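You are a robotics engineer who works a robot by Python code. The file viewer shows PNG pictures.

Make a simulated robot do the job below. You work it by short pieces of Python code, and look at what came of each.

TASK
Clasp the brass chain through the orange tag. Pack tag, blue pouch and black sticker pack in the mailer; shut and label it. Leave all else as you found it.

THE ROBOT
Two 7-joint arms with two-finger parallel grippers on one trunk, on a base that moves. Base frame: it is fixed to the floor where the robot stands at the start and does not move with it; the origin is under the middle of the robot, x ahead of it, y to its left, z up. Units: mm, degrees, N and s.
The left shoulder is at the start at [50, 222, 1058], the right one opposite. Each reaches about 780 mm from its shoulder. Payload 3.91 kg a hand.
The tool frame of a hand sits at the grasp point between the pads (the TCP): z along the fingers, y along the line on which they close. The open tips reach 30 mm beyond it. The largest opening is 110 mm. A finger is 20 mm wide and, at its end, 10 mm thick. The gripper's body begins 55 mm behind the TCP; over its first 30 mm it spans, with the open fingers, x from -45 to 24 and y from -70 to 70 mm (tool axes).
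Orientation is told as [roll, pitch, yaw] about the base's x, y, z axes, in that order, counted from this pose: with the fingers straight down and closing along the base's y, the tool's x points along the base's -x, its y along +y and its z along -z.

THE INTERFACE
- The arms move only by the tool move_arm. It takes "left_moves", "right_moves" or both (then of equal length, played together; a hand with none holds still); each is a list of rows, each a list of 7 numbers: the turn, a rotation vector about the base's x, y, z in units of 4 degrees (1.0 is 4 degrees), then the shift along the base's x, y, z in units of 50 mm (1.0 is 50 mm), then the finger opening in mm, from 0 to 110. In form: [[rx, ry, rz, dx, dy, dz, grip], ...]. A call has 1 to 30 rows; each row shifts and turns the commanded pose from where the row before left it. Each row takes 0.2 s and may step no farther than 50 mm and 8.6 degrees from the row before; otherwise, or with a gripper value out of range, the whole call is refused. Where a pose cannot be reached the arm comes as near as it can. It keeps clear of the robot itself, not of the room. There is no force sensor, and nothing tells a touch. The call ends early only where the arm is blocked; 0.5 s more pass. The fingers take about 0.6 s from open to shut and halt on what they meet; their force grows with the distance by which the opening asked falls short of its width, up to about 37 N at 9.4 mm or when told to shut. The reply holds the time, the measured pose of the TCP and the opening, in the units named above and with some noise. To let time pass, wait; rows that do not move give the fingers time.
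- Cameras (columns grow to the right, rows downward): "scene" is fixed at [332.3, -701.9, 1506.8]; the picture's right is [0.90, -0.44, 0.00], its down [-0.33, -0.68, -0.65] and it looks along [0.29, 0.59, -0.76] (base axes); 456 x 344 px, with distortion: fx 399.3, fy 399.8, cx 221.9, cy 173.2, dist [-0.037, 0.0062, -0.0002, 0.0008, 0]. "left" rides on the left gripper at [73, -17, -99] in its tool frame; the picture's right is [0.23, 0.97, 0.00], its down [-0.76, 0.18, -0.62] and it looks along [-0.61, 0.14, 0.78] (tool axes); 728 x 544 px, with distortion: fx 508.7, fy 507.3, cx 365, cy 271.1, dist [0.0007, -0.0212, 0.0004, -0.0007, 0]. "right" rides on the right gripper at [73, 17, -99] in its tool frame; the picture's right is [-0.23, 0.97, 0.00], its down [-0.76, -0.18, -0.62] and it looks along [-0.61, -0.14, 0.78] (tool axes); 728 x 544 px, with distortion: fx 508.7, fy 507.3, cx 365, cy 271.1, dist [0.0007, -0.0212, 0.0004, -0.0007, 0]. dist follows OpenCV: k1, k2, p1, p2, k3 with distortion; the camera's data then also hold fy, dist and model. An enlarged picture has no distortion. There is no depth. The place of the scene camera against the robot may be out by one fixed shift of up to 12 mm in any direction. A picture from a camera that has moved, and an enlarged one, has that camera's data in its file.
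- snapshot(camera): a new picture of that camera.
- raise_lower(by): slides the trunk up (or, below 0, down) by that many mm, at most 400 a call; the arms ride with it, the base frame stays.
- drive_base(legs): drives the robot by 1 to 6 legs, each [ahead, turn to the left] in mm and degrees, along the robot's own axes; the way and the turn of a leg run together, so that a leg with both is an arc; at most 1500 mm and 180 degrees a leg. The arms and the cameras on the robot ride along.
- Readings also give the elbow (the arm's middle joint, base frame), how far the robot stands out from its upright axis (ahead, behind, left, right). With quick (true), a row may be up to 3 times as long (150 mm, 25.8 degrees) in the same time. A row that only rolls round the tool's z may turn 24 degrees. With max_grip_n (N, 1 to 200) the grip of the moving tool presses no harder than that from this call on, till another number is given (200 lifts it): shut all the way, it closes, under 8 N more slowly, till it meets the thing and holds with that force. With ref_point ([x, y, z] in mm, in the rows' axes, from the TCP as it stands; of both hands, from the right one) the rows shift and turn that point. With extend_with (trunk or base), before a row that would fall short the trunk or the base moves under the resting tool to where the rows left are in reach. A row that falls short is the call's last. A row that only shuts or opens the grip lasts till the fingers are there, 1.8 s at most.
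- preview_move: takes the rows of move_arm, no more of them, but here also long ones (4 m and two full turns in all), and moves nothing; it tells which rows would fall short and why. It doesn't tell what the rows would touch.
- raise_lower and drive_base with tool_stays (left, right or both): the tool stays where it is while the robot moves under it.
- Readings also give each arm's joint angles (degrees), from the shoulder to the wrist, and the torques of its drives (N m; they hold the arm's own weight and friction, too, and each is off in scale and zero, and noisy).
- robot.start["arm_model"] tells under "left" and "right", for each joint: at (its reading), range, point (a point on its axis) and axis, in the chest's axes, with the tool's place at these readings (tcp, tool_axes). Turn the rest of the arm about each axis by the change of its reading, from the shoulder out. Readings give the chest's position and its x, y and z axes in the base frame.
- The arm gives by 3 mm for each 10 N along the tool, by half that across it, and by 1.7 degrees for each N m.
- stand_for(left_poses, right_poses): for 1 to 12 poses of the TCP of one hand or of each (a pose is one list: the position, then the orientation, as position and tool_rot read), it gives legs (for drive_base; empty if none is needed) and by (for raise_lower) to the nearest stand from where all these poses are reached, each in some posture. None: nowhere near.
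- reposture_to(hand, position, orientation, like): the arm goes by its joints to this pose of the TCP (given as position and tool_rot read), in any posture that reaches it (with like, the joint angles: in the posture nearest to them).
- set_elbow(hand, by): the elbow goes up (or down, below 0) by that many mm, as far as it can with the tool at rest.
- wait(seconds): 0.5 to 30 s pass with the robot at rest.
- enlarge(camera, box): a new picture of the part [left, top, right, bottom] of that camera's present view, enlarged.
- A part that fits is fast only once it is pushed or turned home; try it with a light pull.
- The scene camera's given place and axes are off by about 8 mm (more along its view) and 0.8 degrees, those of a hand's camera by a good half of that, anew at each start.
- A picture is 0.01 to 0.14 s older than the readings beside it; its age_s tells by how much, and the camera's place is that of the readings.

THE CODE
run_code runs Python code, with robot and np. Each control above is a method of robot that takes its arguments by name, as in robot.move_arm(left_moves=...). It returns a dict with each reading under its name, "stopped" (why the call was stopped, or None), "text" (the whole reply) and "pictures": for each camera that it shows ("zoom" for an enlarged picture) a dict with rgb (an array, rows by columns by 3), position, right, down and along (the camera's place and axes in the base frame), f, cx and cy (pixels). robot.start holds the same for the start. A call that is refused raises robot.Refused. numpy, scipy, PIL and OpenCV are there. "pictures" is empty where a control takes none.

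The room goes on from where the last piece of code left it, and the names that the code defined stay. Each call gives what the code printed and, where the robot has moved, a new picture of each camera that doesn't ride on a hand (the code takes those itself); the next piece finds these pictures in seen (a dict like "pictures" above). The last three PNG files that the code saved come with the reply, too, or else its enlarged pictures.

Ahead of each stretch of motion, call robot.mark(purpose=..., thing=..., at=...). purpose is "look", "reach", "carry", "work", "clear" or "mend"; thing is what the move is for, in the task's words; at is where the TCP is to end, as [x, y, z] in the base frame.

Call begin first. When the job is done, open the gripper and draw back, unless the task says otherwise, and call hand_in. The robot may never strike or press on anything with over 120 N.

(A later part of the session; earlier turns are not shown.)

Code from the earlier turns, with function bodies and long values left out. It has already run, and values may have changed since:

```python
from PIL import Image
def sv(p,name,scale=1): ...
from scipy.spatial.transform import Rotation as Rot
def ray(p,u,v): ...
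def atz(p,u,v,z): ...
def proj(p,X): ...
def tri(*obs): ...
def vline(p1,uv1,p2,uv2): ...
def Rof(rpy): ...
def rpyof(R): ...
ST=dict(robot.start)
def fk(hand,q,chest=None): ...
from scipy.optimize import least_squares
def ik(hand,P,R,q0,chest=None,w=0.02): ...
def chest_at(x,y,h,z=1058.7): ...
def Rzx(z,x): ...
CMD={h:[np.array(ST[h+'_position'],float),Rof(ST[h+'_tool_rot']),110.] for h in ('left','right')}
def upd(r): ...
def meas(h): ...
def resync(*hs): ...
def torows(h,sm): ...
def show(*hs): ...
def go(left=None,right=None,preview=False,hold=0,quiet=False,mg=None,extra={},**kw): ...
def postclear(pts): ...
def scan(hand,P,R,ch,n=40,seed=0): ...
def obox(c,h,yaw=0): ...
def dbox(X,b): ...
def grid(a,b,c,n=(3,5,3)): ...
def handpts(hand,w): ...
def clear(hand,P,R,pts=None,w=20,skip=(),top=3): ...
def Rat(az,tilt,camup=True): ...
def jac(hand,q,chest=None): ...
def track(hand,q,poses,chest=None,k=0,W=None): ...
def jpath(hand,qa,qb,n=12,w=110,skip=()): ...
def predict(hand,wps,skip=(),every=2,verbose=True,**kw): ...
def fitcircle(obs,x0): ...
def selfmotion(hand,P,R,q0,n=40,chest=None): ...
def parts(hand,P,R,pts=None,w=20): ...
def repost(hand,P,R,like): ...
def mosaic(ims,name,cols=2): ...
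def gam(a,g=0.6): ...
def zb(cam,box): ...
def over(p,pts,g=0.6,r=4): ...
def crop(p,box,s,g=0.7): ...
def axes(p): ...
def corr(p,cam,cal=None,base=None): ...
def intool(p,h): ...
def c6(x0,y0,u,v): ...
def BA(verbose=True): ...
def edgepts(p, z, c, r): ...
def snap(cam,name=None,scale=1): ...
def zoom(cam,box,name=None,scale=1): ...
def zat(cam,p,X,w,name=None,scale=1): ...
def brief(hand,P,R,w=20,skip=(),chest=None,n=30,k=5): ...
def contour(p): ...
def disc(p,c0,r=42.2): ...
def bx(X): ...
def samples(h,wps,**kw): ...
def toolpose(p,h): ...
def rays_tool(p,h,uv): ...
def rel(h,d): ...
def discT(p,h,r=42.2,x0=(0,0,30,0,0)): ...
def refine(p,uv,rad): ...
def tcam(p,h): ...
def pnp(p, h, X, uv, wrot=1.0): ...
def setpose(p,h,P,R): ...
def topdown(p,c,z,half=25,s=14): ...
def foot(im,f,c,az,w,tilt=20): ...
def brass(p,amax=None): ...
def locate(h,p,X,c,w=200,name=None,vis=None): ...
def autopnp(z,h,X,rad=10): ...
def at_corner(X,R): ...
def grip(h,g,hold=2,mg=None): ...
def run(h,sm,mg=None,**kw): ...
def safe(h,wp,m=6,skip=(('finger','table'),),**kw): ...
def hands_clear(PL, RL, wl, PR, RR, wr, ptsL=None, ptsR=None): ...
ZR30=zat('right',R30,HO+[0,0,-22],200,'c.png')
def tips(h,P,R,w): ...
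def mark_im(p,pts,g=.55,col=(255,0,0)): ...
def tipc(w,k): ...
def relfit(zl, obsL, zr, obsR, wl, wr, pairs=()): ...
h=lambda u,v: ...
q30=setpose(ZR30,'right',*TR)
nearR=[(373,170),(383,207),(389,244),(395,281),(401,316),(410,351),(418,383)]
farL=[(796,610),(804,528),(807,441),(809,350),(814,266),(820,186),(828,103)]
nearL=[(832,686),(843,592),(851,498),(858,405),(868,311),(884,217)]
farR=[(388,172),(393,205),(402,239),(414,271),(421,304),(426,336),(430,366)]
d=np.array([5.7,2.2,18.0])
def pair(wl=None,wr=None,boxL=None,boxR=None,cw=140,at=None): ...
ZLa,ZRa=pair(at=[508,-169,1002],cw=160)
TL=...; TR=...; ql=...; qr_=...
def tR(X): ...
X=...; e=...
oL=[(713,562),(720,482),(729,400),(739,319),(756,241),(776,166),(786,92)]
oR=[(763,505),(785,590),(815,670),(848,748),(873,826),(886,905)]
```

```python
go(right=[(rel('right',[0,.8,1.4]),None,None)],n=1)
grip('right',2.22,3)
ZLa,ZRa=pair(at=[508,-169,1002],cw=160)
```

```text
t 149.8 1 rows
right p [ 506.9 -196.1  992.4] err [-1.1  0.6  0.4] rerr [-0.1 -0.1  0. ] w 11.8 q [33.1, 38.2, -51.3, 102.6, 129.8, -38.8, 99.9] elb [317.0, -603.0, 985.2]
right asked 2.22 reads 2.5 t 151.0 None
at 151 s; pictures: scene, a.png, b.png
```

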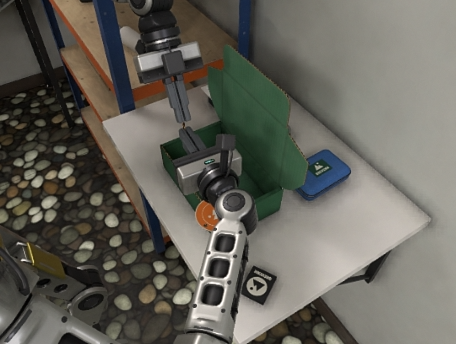

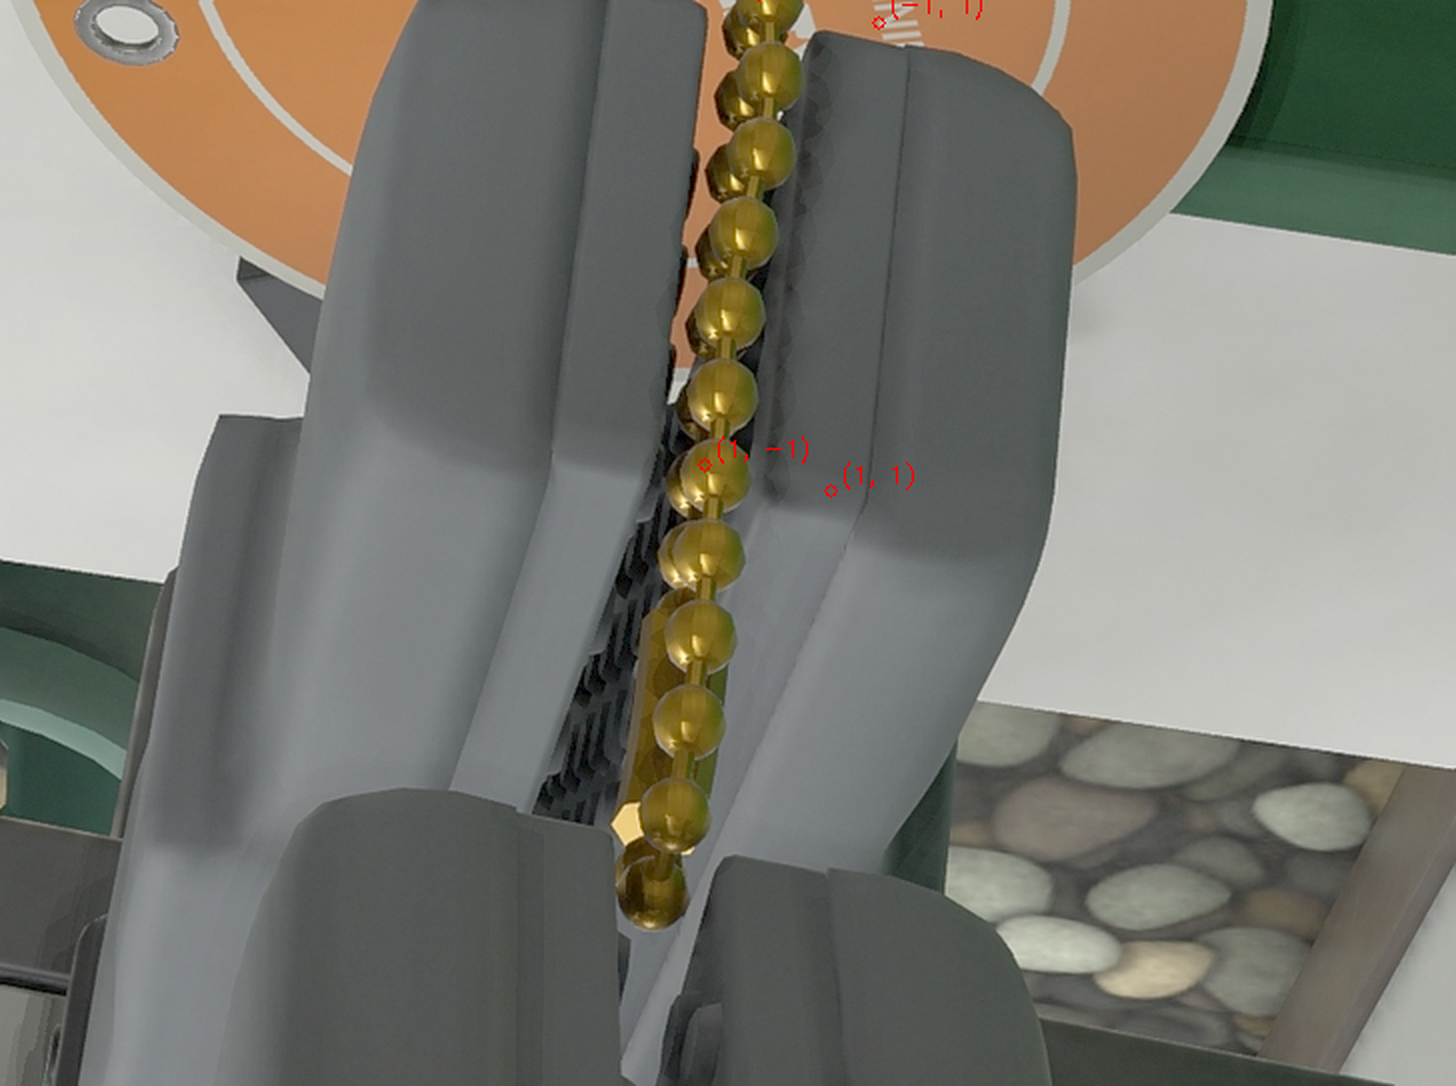

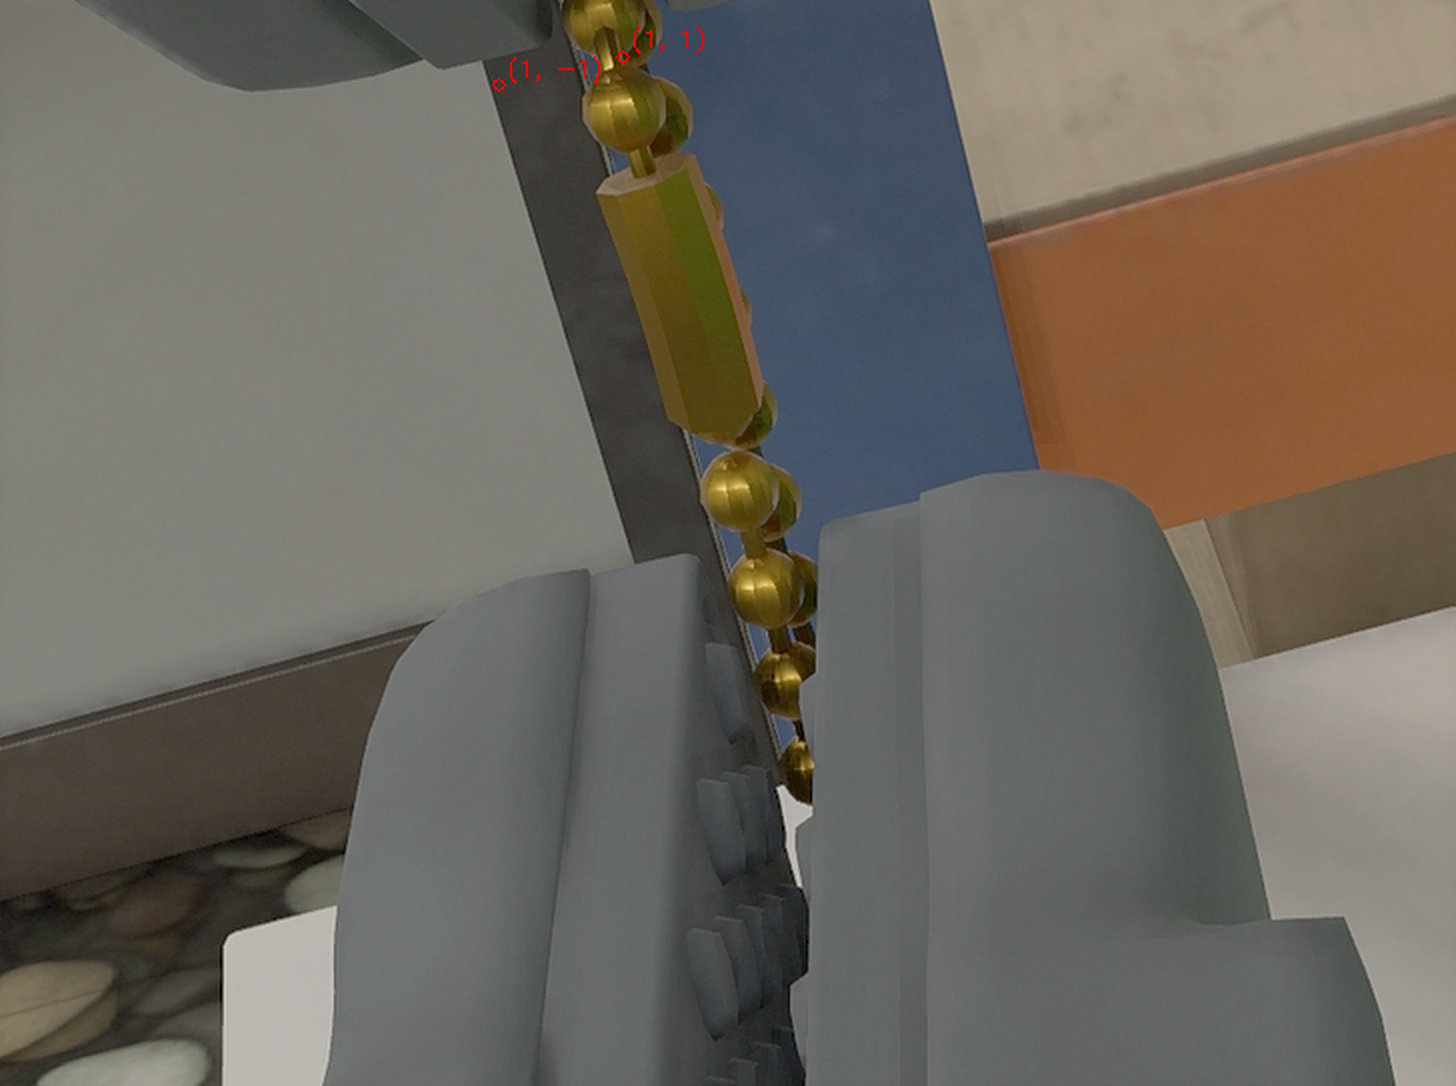

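```python
ql,qr_,TL,TR=relfit(ZLa,{(-1,-1):h(708,3),(-1,1):h(812,29),(1,-1):h(645,480),(1,1):h(762,503)},ZRa,{(1,-1):h(553,41),(1,1):h(675,13)},1.9,2.5)
for i,(a,b) in enumerate(zip([(691,556),(699,484),(709,406),(718,328)],[(739,491),(766,590),(790,683),(812,768)])):
    X,e=tri((ql,*h(*a)),(qr_,*h(*b)));print(35-i,e.round(2),tR(X))
for i,(a,b) in enumerate(zip([(709,554),(716,474),(723,396)],[(742,412),(766,502),(786,586)])):
    X,e=tri((ql,*h(*a)),(qr_,*h(*b)));print(7+i,e.round(2),tR(X))
X,e=tri((ql,*h(653,893)),(qr_,*h(622,25)));print('ball3 in left tool',(X-TL[0])@TL[1],e)
```

```text
rel [ 1.57  1.79  0.2  -0.21 -0.19  0.06] rms 0.92
35 [0. 0.] [11.7 -0.1 28.9]
34 [0. 0.] [ 8.6 -0.  28.5]
33 [0. 0.] [ 5.4 -0.1 28.5]
32 [0.1 0.1] [ 2.4 -0.1 28.7]
7 [0.1 0.1] [13.1  0.2 31.2]
8 [0.1 0.1] [10.1  0.2 31.4]
9 [0.1 0.1] [ 7.2  0.1 31.6]
ball3 in left tool [ 7.5  0.2 30.5] [0.2 0.2]
at 151 s; pictures: none, as the robot has not moved
```

```python
robot.mark(purpose='work',thing='brass chain',at=list(map(float,CMD['right'][0]+[0,-1,-4])))
go(right=[(CMD['right'][0]+[0,-1,-4],None,None)],n=3)
ZLa,ZRa=pair(at=[508,-169,1002],cw=180);print(ST['left_width'],ST['right_width'])
```

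```text
t 152.3 3 rows
right p [ 507.1 -197.2  988.5] err [-0.9  0.5  0.5] rerr [-0.1 -0.1  0. ] w 2.5 q [32.7, 37.9, -51.2, 101.9, 129.9, -39.2, 99.1] elb [314.1, -602.1, 986.9]
1.9 2.5
at 152 s; pictures: scene, a.png, b.png
```

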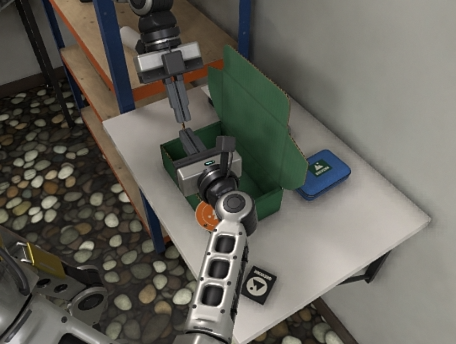

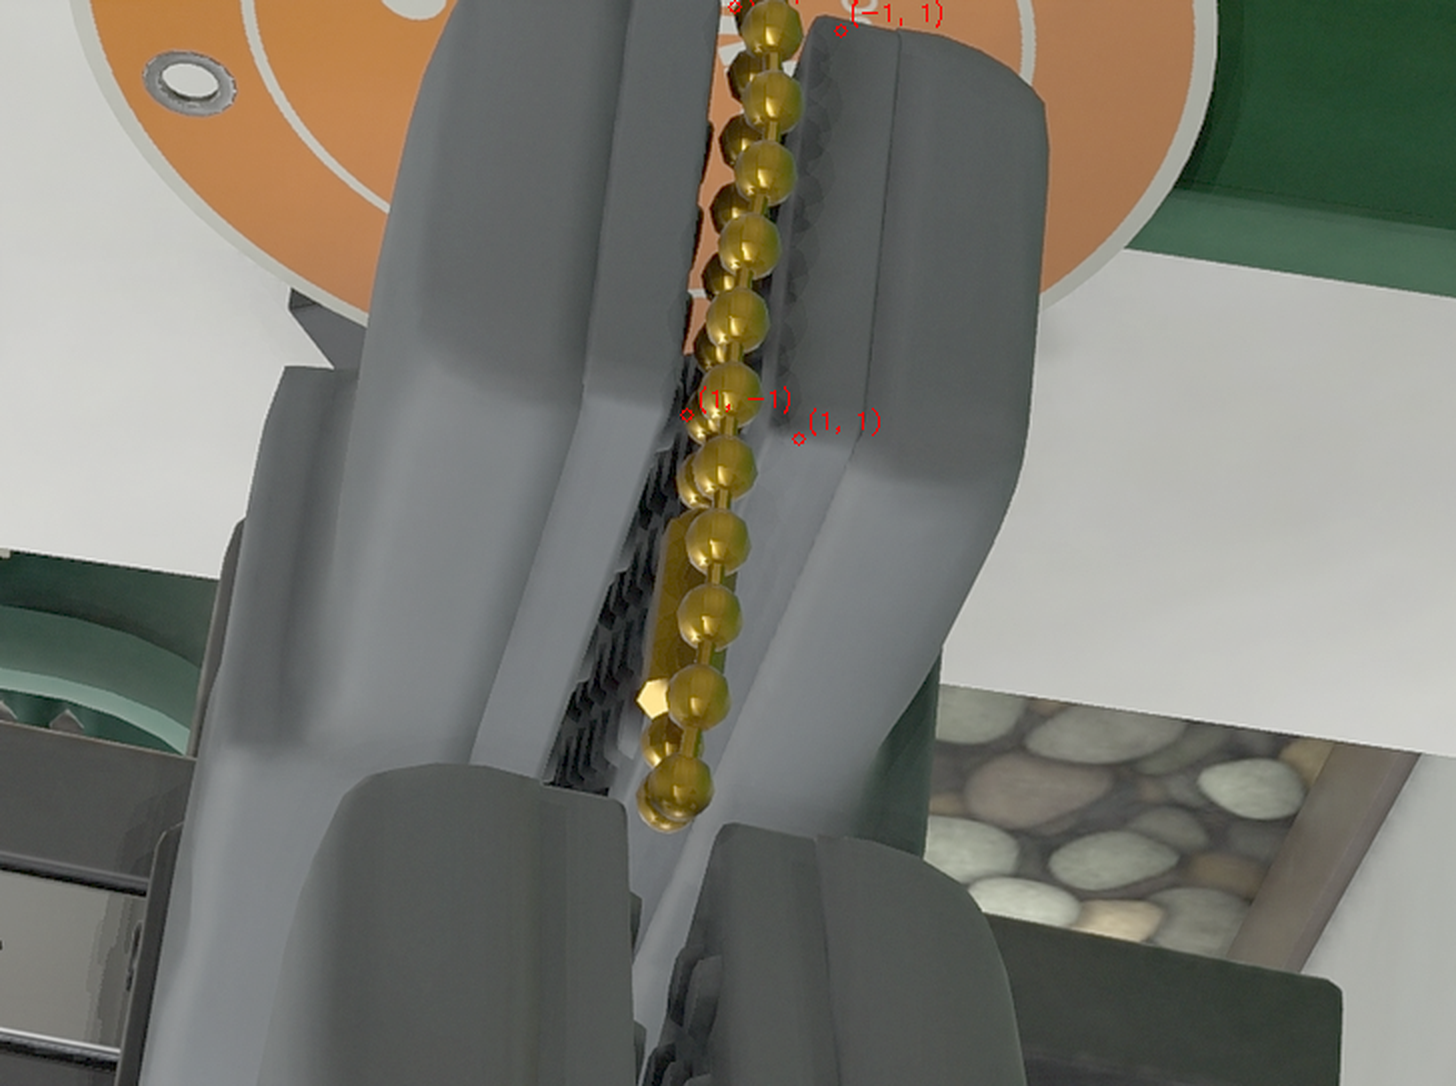

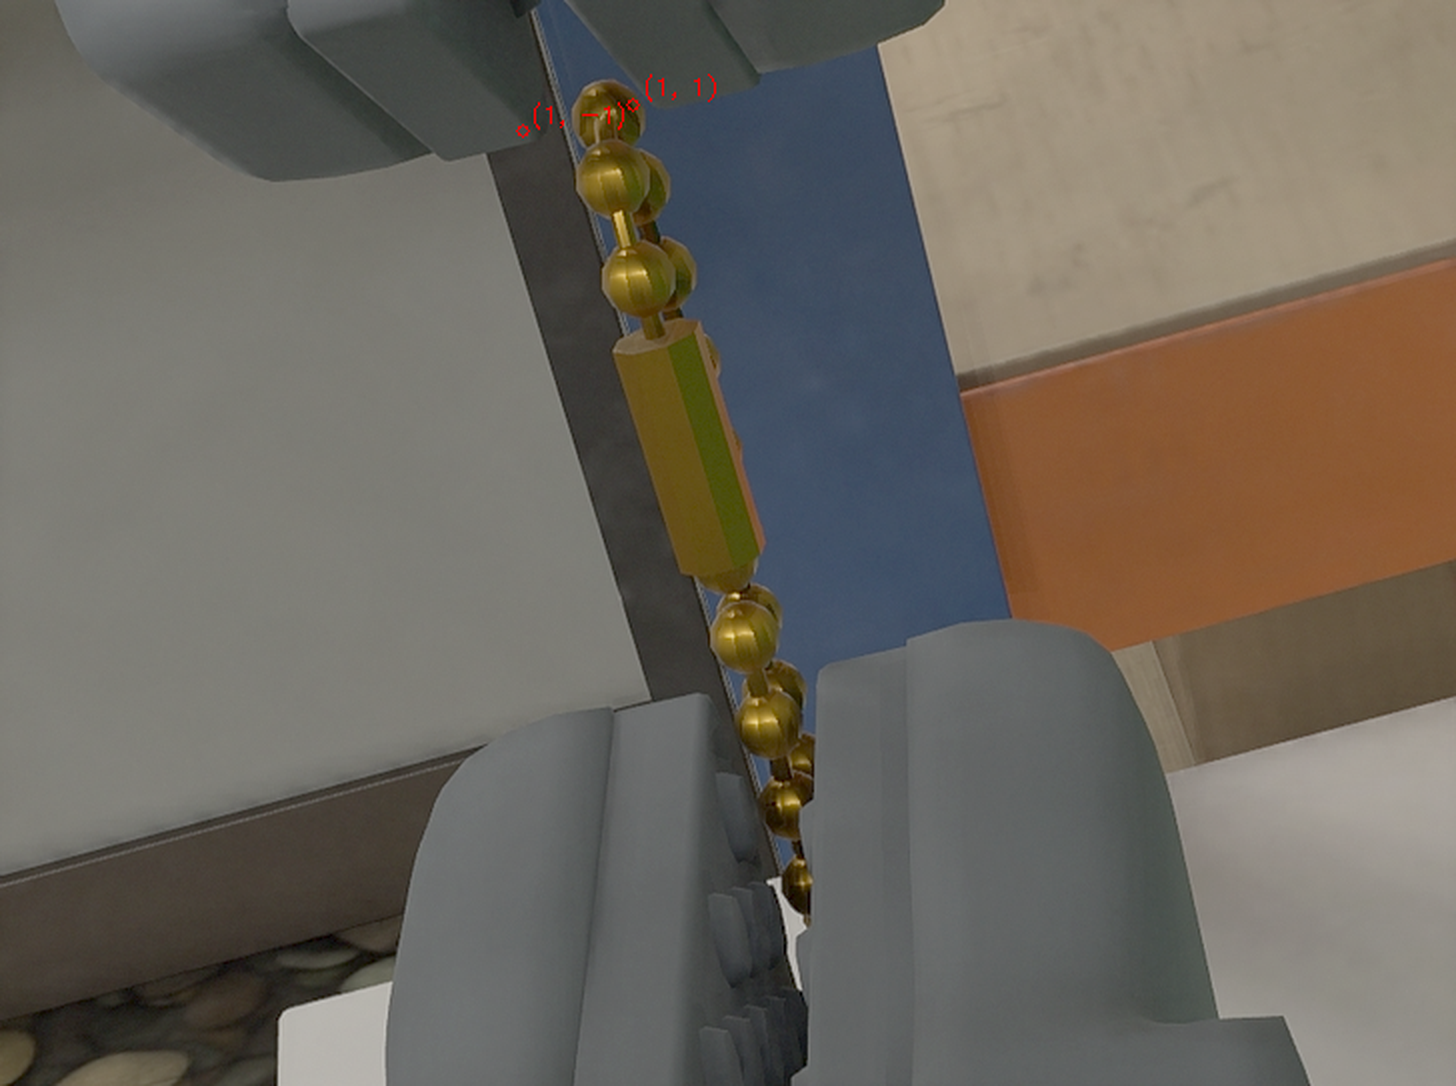

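```python
JT=np.array([14.8,0,28.9])   # clasp joint in the right hand's frame
J0=np.array([495,-195,985.])
RR2=Rat(25,45,False);PR2=J0-RR2@JT
RL2=Rat(-78,90,True);AT=np.array([13.6,0,26.8]);PL2=J0-RL2@AT
print(hands_clear(PL2,RL2,7,PR2,RR2,2.5))
print('left');brief('left',PL2,RL2,8,k=4,n=30)
def atJ(X,R): return np.array(X,float)-R@JT
Ra=Rat(90,45,True);Rb=Rof([0,0,-40])
wr=[(atJ([508,-190,990],Ra),Ra,None),(atJ([503,-200,985],Rb),Rb,None),(PR2,RR2,None)]
predict('right',wr,every=3)
```

```text
[(6.0, 'rtipA', 'lfing'), (6.2, 'ltipB', 'rtipA'), (6.2, 'rtipA', 'ltipB')]
left
    [  6.   5.  -5. 105.  91. -77. 111.] [173.  26. 891.] [(38, 'body', 'box'), (58, 'wrist', 'box')]
    [ 22.  40. -44. 105. 130. -40.  95.] [216. 186. 970.] [(38, 'body', 'box'), (58, 'wrist', 'box')]
    [ 42.  49. -71. 105. 163. -30.  70.] [ 254.  221. 1032.] [(38, 'body', 'box'), (58, 'wrist', 'box')]
    [  86.   43. -129.  105. -127.  -41.   16.] [ 338.  207. 1157.] [(38, 'body', 'box'), (39, 'elbow', 'post')]
    [  5.  -1.  -1. 105. -94.  82. -70.] [173.  -1. 890.] [(38, 'body', 'box'), (58, 'wrist', 'box')]
    [ 21.  38. -42. 105. -53.  41. -83.] [212. 181. 964.] [(38, 'body', 'box'), (58, 'wrist', 'box')]
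    [ 25.  41. -48. 105. -46.  38. -88.] [221. 193. 979.] [(38, 'body', 'box'), (58, 'wrist', 'box')]
    [  79.   46. -119.  105.   43.   36. -157.] [ 322.  218. 1134.] [(38, 'body', 'box'), (51, 'fore', 'post')]
0 [ 508.  -200.   989.1] q [ 37.  40. -54. 104. 127. -38. 105.] elb [ 324. -611. 1001.] [(65, 'body', 'box'), (75, 'body', 'lid')] 
3 [ 508.  -212.   995.4] q [ 60.  46. -72. 110. 106. -40. 138.] elb [ 367. -631. 1080.] [(74, 'body', 'lid'), (76, 'body', 'wings')] 
6 [ 508.6 -219.9 1001.2] q [ 75.  42. -79. 110.  96. -56. 151.] elb [ 400. -610. 1126.] [(72, 'body', 'lid'), (73, 'body', 'wings')] 
9 [ 510.7 -216.  1005.9] q [ 82.  33. -82. 103.  97. -72. 140.] elb [ 428. -569. 1153.] [(55, 'body', 'lid'), (63, 'body', 'wings')] 
12 [ 512.9 -212.2 1010.7] q [ 89.  24. -87.  98.  95. -84. 129.] elb [ 447. -523. 1182.] [(48, 'body', 'lid'), (70, 'body', 'wings')] 
15 [ 511.8 -208.6 1014.1] q [ 94.  18. -91.  98.  89. -90. 120.] elb [ 453. -493. 1204.] [(61, 'body', 'lid'), (87, 'body', 'wings')] 
18 [ 503.6 -205.6 1014.7] q [ 96.  19. -94. 110.  77. -86. 113.] elb [ 451. -498. 1215.] [(96, 'body', 'lid'), (107, 'finger', 'box')] 
21 [ 495.4 -202.6 1015.2] q [ 98.  20. -99. 121.  62. -82. 106.] elb [ 448. -507. 1224.] [(108, 'finger', 'box'), (127, 'finger', 'lid')] 
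24 [ 487.2 -199.7 1015.8] q [ 100.   23. -106.  130.   45.  -77.   99.] elb [ 445. -520. 1228.] [(112, 'finger', 'box'), (130, 'finger', 'lid')] 
25 [ 486.  -199.2 1015.9] q [ 100.   23. -107.  131.   42.  -76.   98.] elb [ 444. -522. 1228.] [(113, 'finger', 'box'), (130, 'finger', 'lid')] 
right 26 rows, worst (48, 'body', 'lid')
at 152 s; pictures: none, as the robot has not moved
```

```python
PLpre=PL2-RL2[:,2]*85
c=selfmotion('left',PLpre,RL2,[25,45,-50,110,135,-40,90],n=5)
ql_=min(c,key=lambda q:abs(q[4]-138));print(ql_)
wl=[(CMD['left'][0]+[0,30,25],None,8)]
q1=track('left',np.array(ST['left_joint angles']),samples('left',wl))[-1]
for t in np.linspace(0,1,8):
    q=q1+(ql_-q1)*t;p,R,pts=fk('left',q);print(' %.2f'%t,p,pts[3],clear('left',p,R,pts,8,(),1),hands_clear(p,R,8,*CMD['right'])[0])
print(min(hands_clear(PLpre,RL2,8,P,R,2.5)[0] for P,R,g in samples('right',wr)))
```

```text
[ 13.9  49.9 -33.3 105.4 140.5 -49.5  87.4]
 0.00 [ 505.  -127.6 1070.7] [ 334.7  206.3 1234. ] [(42, 'elbow', 'post')] (53.7, 'rtipA', 'ltipA')
 0.14 [ 490.5 -149.7 1056.6] [ 336.8  210.  1186.5] [(37, 'fore', 'post')] (27.9, 'ltipA', 'rtipB')
 0.29 [ 480.4 -162.2 1047. ] [ 328.7  213.3 1140.2] [(39, 'fore', 'post')] (20.9, 'rfing', 'ltipA')
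 0.43 [ 475.1 -164.8 1038.7] [ 311.1  216.1 1097.5] [(44, 'fore', 'post')] (15.7, 'ltipA', 'rfing')
 0.57 [ 473.9 -157.6 1028.5] [ 285.   218.6 1060.1] [(52, 'fore', 'post')] (12.0, 'ltipA', 'rfing')
 0.71 [ 474.7 -141.4 1014.4] [ 252.   220.7 1029.7] [(57, 'fore', 'post')] (15.4, 'ltipB', 'rtipB')
 0.86 [ 474.8 -117.   995.2] [ 213.9  222.6 1007.5] [(57, 'fore', 'post')] (21.9, 'ltipB', 'rtipB')
 1.00 [471.8 -85.6 971.4] [172.6 224.3 994.4] [(51, 'fore', 'post')] (55.5, 'ltipB', 'rtipB')
(57.8, 'ltipB', 'rtipB')
at 152 s; pictures: none, as the robot has not moved
```

```python
def both(wl,wr,skip=(),verbose=3,**kw):
    if 'n' not in kw: kw['n']=max(len(samples('left',wl,**kw)),len(samples('right',wr,**kw)))
    a=samples('left',wl,**kw);b=samples('right',wr,**kw)
    qa=track('left',np.array(ST['left_joint angles']),a);qb=track('right',np.array(ST['right_joint angles']),b);W=[]
    for i,(x,y,q1,q2) in enumerate(zip(a,b,qa,qb)):
        f1,f2=fk('left',q1),fk('right',q2)
        r=(clear('left',x[0],x[1],f1[2],x[2],skip,1)[0],clear('right',y[0],y[1],f2[2],y[2],skip,1)[0],hands_clear(*x,*y)[0],round(max(np.linalg.norm(f1[0]-x[0]),np.linalg.norm(f2[0]-y[0])),1));W.append(r)
        if verbose and (i%verbose==0 or i==len(a)-1): print(i,np.round(q1),np.round(q2),r)
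    print(len(a),'rows; worst',min(r[0] for r in W),min(r[1] for r in W),min(r[2] for r in W),'miss',max(r[3] for r in W))
Rm=Rzx([0.1,-0.85,-0.5],[-1,0,0])
PLa=CMD['left'][0]+[0,25,15]
wl=[(PLa,None,8),([485,-80,1020],Rm,None),(PLpre,RL2,None)]
both(wl,[(CMD['right'][0]+[0,-25,0],None,None)]+wr)
```

```text
0 [102.  41. -99. 106. 116. -60. -35.] [ 32.  40. -49. 102. 132. -41.  98.] ((35, 'elbow', 'post'), (58, 'body', 'box'), (41.3, 'rtipA', 'ltipA'), np.float64(0.0))
3 [ 99.  47. -99. 106. 124. -58. -26.] [ 52.  48. -66. 109. 113. -39. 127.] ((38, 'fore', 'post'), (76, 'body', 'lid'), (60.6, 'ltipA', 'rtipB'), np.float64(0.0))
6 [  97.   51. -100.  107.  130.  -54.  -14.] [ 70.  44. -76. 111.  96. -52. 153.] ((32, 'fore', 'post'), (74, 'body', 'lid'), (69.2, 'ltipB', 'rtipB'), np.float64(0.0))
9 [  94.   57. -102.  109.  136.  -49.   -2.] [ 79.  36. -80. 105.  96. -67. 144.] ((29, 'fore', 'post'), (60, 'body', 'lid'), (61.3, 'lbody', 'rcam'), np.float64(0.0))
12 [  92.   62. -104.  112.  141.  -42.   10.] [ 85.  28. -83. 100.  95. -80. 134.] ((29, 'fore', 'post'), (49, 'body', 'lid'), (49.5, 'rcam', 'lbody'), np.float64(0.0))
15 [  88.   63. -105.  110.  151.  -41.   18.] [ 91.  19. -88.  96.  93. -90. 124.] ((26, 'fore', 'post'), (51, 'body', 'lid'), (42.3, 'lbody', 'rcam'), np.float64(0.0))
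18 [  83.   62. -105.  107.  163.  -43.   24.] [ 94.  18. -91. 104.  83. -89. 116.] ((21, 'fore', 'post'), (76, 'body', 'lid'), (61.2, 'lfing', 'rbody'), np.float64(0.0))
21 [ 64.  63. -88. 105. 164. -45.  40.] [ 96.  19. -95. 115.  71. -85. 110.] ((22, 'fore', 'post'), (107, 'finger', 'box'), (66.6, 'ltipB', 'rfing'), np.float64(0.0))
24 [ 45.  62. -71. 104. 164. -45.  56.] [  98.   21. -100.  124.   56.  -81.  103.] ((33, 'fore', 'post'), (109, 'finger', 'box'), (66.7, 'ltipB', 'rfing'), np.float64(0.0))
27 [ 32.  60. -60. 105. 164. -43.  69.] [  99.   24. -106.  131.   42.  -77.   98.] ((46, 'fore', 'post'), (113, 'finger', 'box'), (66.2, 'ltipA', 'rfing'), np.float64(0.0))
28 rows; worst (20, 'fore', 'post') (48, 'body', 'lid') (41.3, 'rtipA', 'ltipA') miss 0.0
at 152 s; pictures: none, as the robot has not moved
```

```python
robot.mark(purpose='reach',thing='brass chain',at=list(map(float,PL2)))
grip('left',8,0)
go(left=wl,right=[(CMD['right'][0]+[0,-25,0],None,None)]+wr)
ZLa,ZRa=pair(at=J0+[0,0,-15],cw=200)
```

```text
left asked 8 reads 7.6 t 153.0 None
t 159.3 28 rows
left p [474.3 -83.8 970.8] err [ 2.5  1.8 -0.6] rerr [-0.  -0.1  0.1] w 7.6 q [32.3, 60.0, -60.5, 104.9, 165.0, -42.8, 68.0] elb [204.0, 256.3, 1052.9]
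right p [ 485.7 -199.9 1016. ] err [-0.3 -0.7  0.1] rerr [-0.2 -0.1 -0. ] w 2.5 q [98.2, 23.6, -105.6, 131.1, 41.4, -77.5, 97.3] elb [445.2, -522.5, 1224.3]
at 160 s; pictures: scene, a.png, b.png
```

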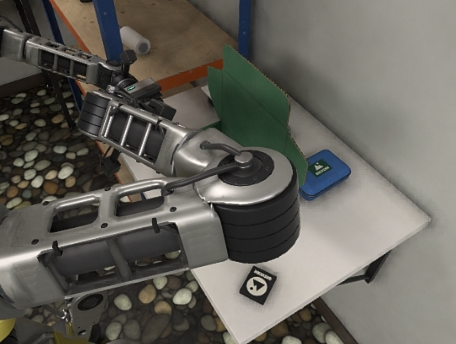

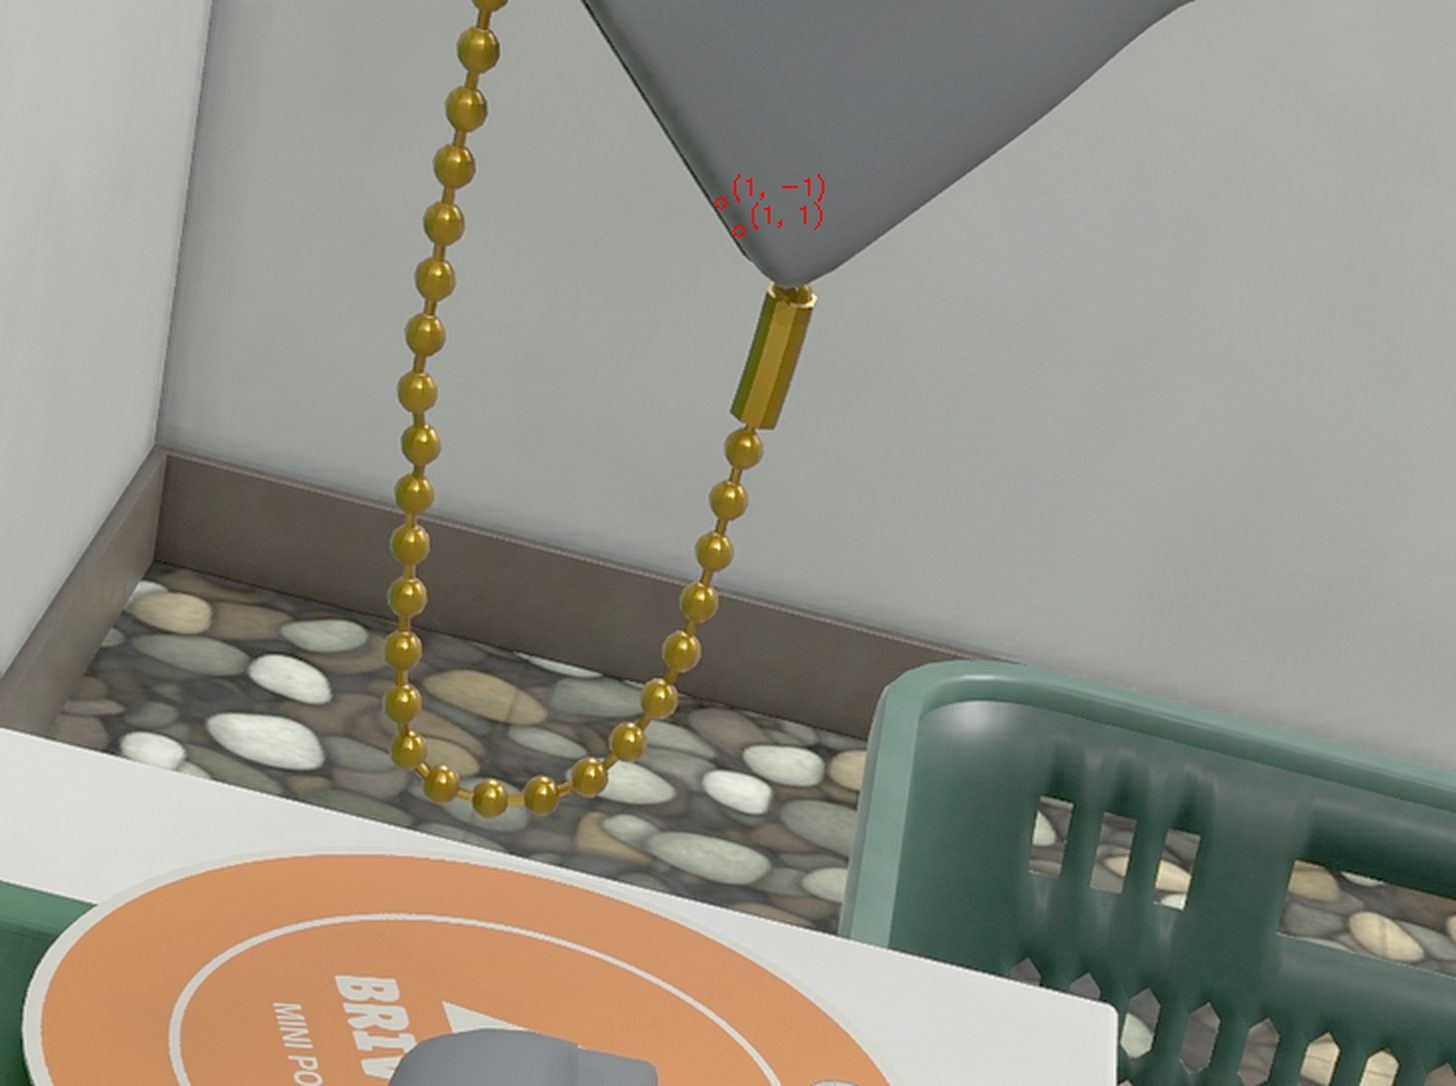

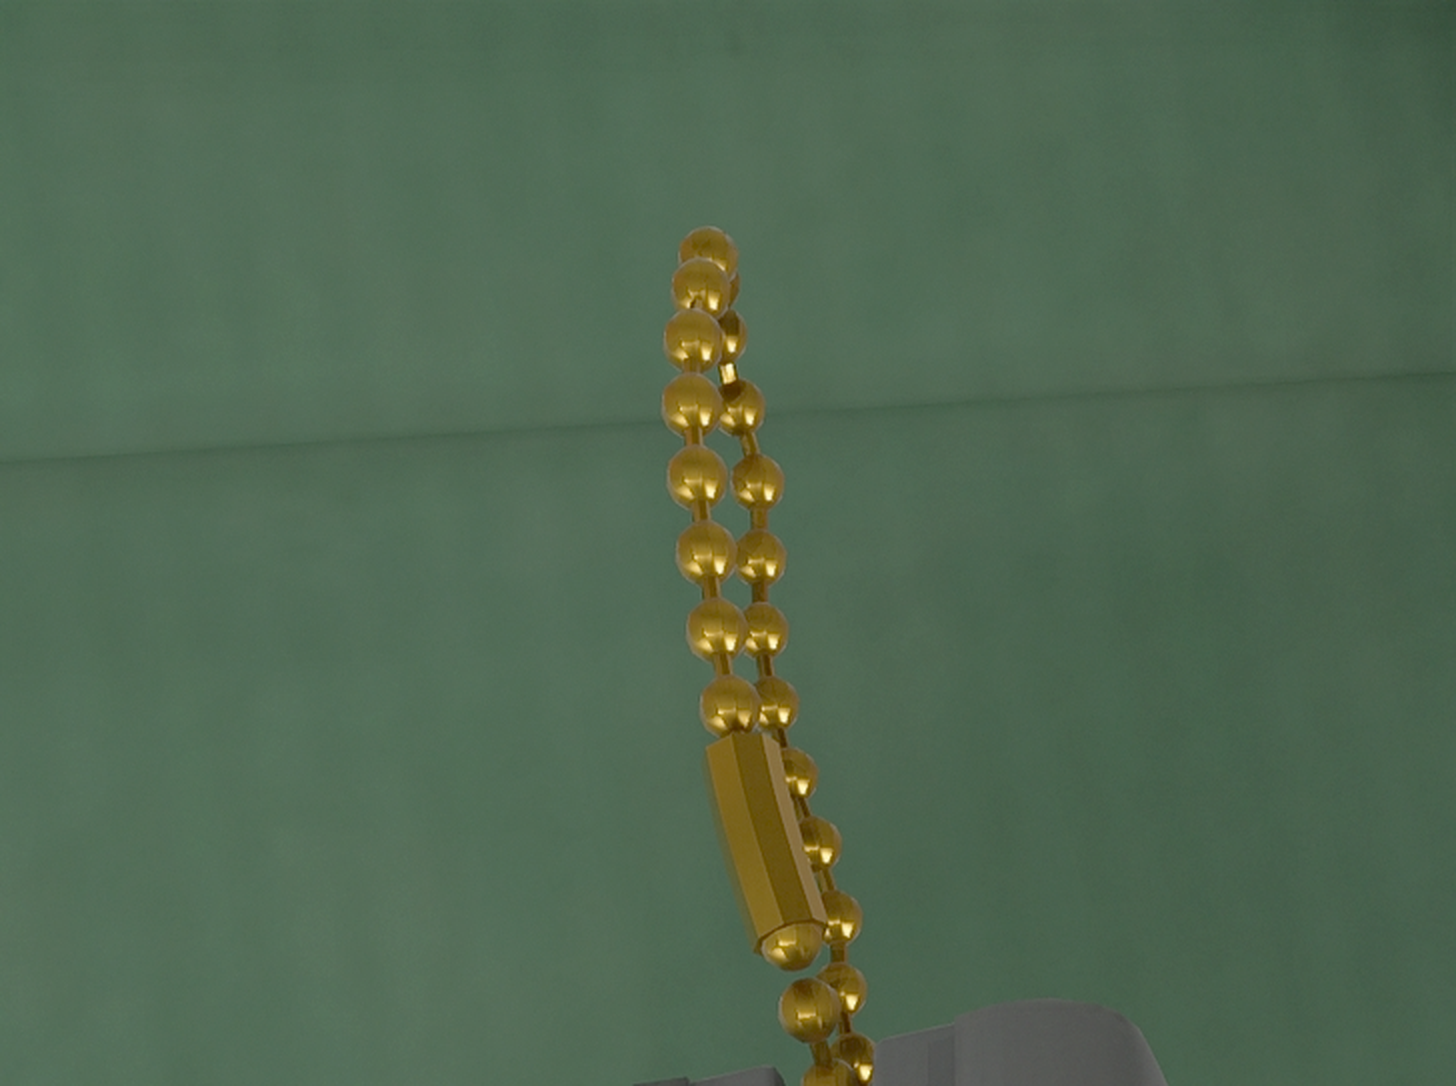

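```python
Xm,e=tri((ZLa,*h(793,298)),(ZRa,*h(791,942)));X1,e1=tri((ZLa,*h(744,447)),(ZRa,*h(729,705)));X5,e5=tri((ZLa,*h(681,650)),(ZRa,*h(692,404)))
print(Xm,e,X1,e1,X5,e5)
P,R=toolpose(ZLa,'left');t=(Xm-P)@R;print('mouth in left tool',t,(X1-P)@R,(X5-P)@R)
d=t-AT-[0,0,14]
wp=[(rel('left',d),None,None)]
safe('left',wp)
go(left=wp,step=25)
ZLa,ZRa=pair(at=J0+[0,0,-8],cw=180)
```

```text
[ 495. -195.  985.] [0.6 0.6] [ 495.7 -195.7  975.7] [0.3 0.3] [ 496.6 -195.   963.2] [0.3 0.3]
mouth in left tool [ 14.2   1.9 112.6] [  4.9   1.3 113.4] [ -7.6   0.3 112.8]
left worst (39, 'body', 'box') miss 0.0 q end [ 38.  50. -66. 106. 159. -32.  73.]
t 160.9 4 rows
left p [ 484.9 -155.3  971.1] err [ 0.   0.9 -0.9] rerr [ 0.  -0.2 -0. ] w 7.6 q [29.3, 47.0, -54.8, 105.7, 146.0, -35.1, 82.8] elb [228.1, 213.2, 1002.6]
at 161 s; pictures: scene, a.png, b.png
```

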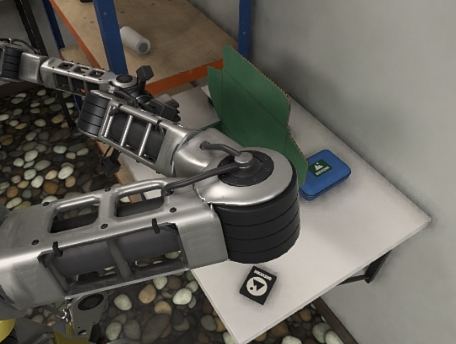

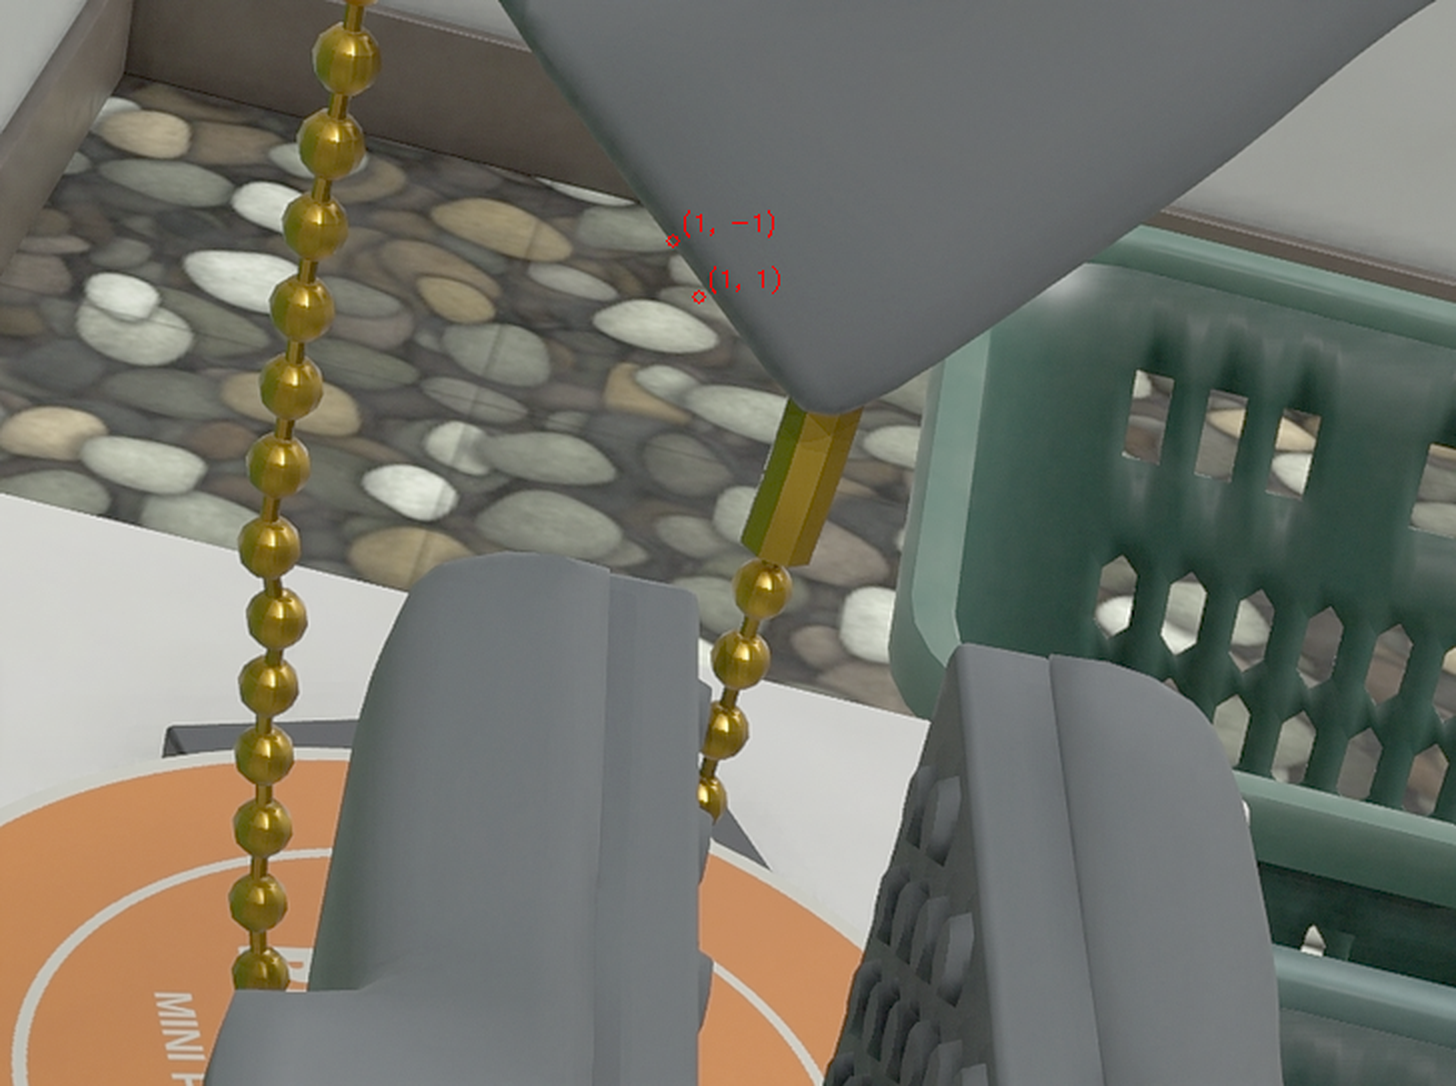

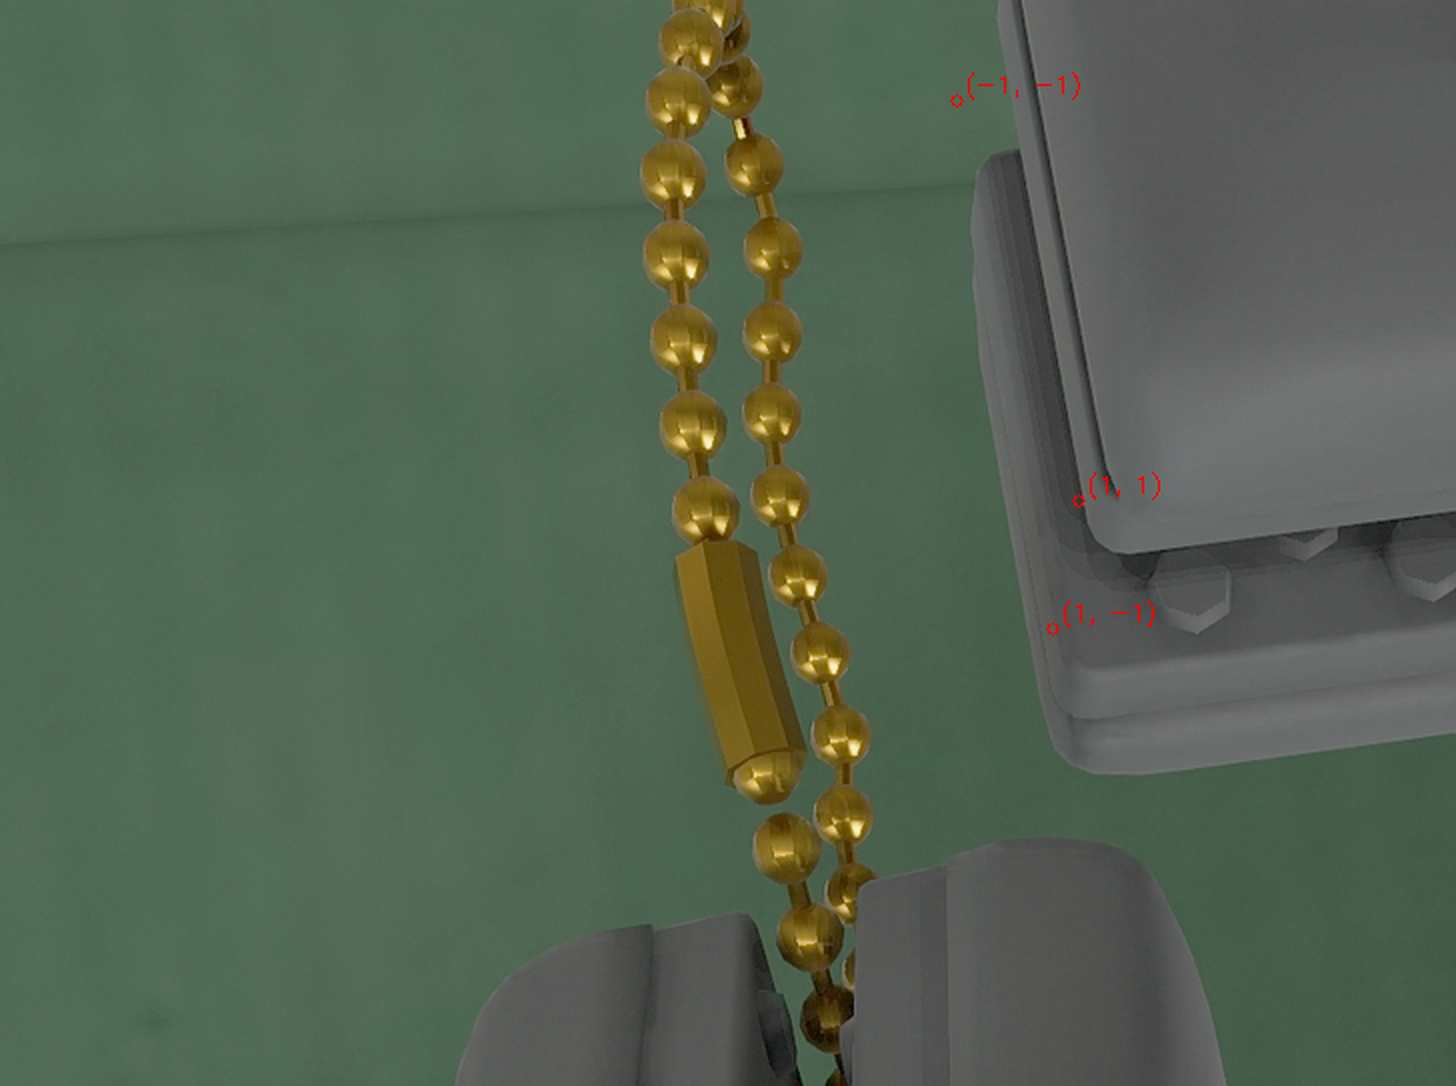

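```python
prs=[(h(762,589),h(705,510)),(h(741,660),h(692,425)),(h(720,732),h(684,339))]
ql,qr_,TL,TR=relfit(ZLa,{},ZRa,{(1,1):h(1092,555),(1,-1):h(1062,676),(-1,-1):h(978,157)},7.6,2.5,prs)
def tL(X): return (X-TL[0])@TL[1]
Xs=[tri((ql,*a),(qr_,*b))[0] for a,b in prs];print([tL(X) for X in Xs],[tR(X) for X in Xs])
o,dd=ray(qr_,*h(767,772));s=np.linspace(120,170,500);Q=o+s[:,None]*dd
Xm=Q[np.abs(np.array([tR(x) for x in Q])[:,2]-28.9).argmin()];print('mouth',tL(Xm),tR(Xm))
```

```text
rel [2.41 1.19 0.76 0.22 0.06 0.02] rms 0.52
[array([ 3.8, -0.9, 41.7]), array([ 0.7, -1.1, 41.7]), array([-2.5, -1.2, 41.4])] [array([21. , -0.6, 36.5]), array([23.1, -0.6, 38.8]), array([25.2, -0.4, 41.2])]
mouth [13.7  0.1 41.2] [14.8  0.1 28.9]
at 161 s; pictures: none, as the robot has not moved
```

```python
d=np.array([0.1,-0.4,14.8])
robot.mark(purpose='reach',thing='brass chain',at=list(map(float,rel('left',d))))
go(left=[(rel('left',d),None,None)],n=4)
grip('left',2.22,3)
ZLa,ZRa=pair(at=J0+[0,0,-3],cw=150)
```

```text
t 162.1 4 rows
left p [ 489.9 -168.5  970.6] err [ 1.6  2.1 -1.5] rerr [-0.  -0.2 -0.1] w 7.6 q [29.5, 44.2, -54.6, 105.1, 142.3, -34.2, 85.7] elb [230.6, 202.7, 995.9]
left asked 2.22 reads 2.3 t 163.5 None
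at 164 s; pictures: scene, a.png, b.png
```

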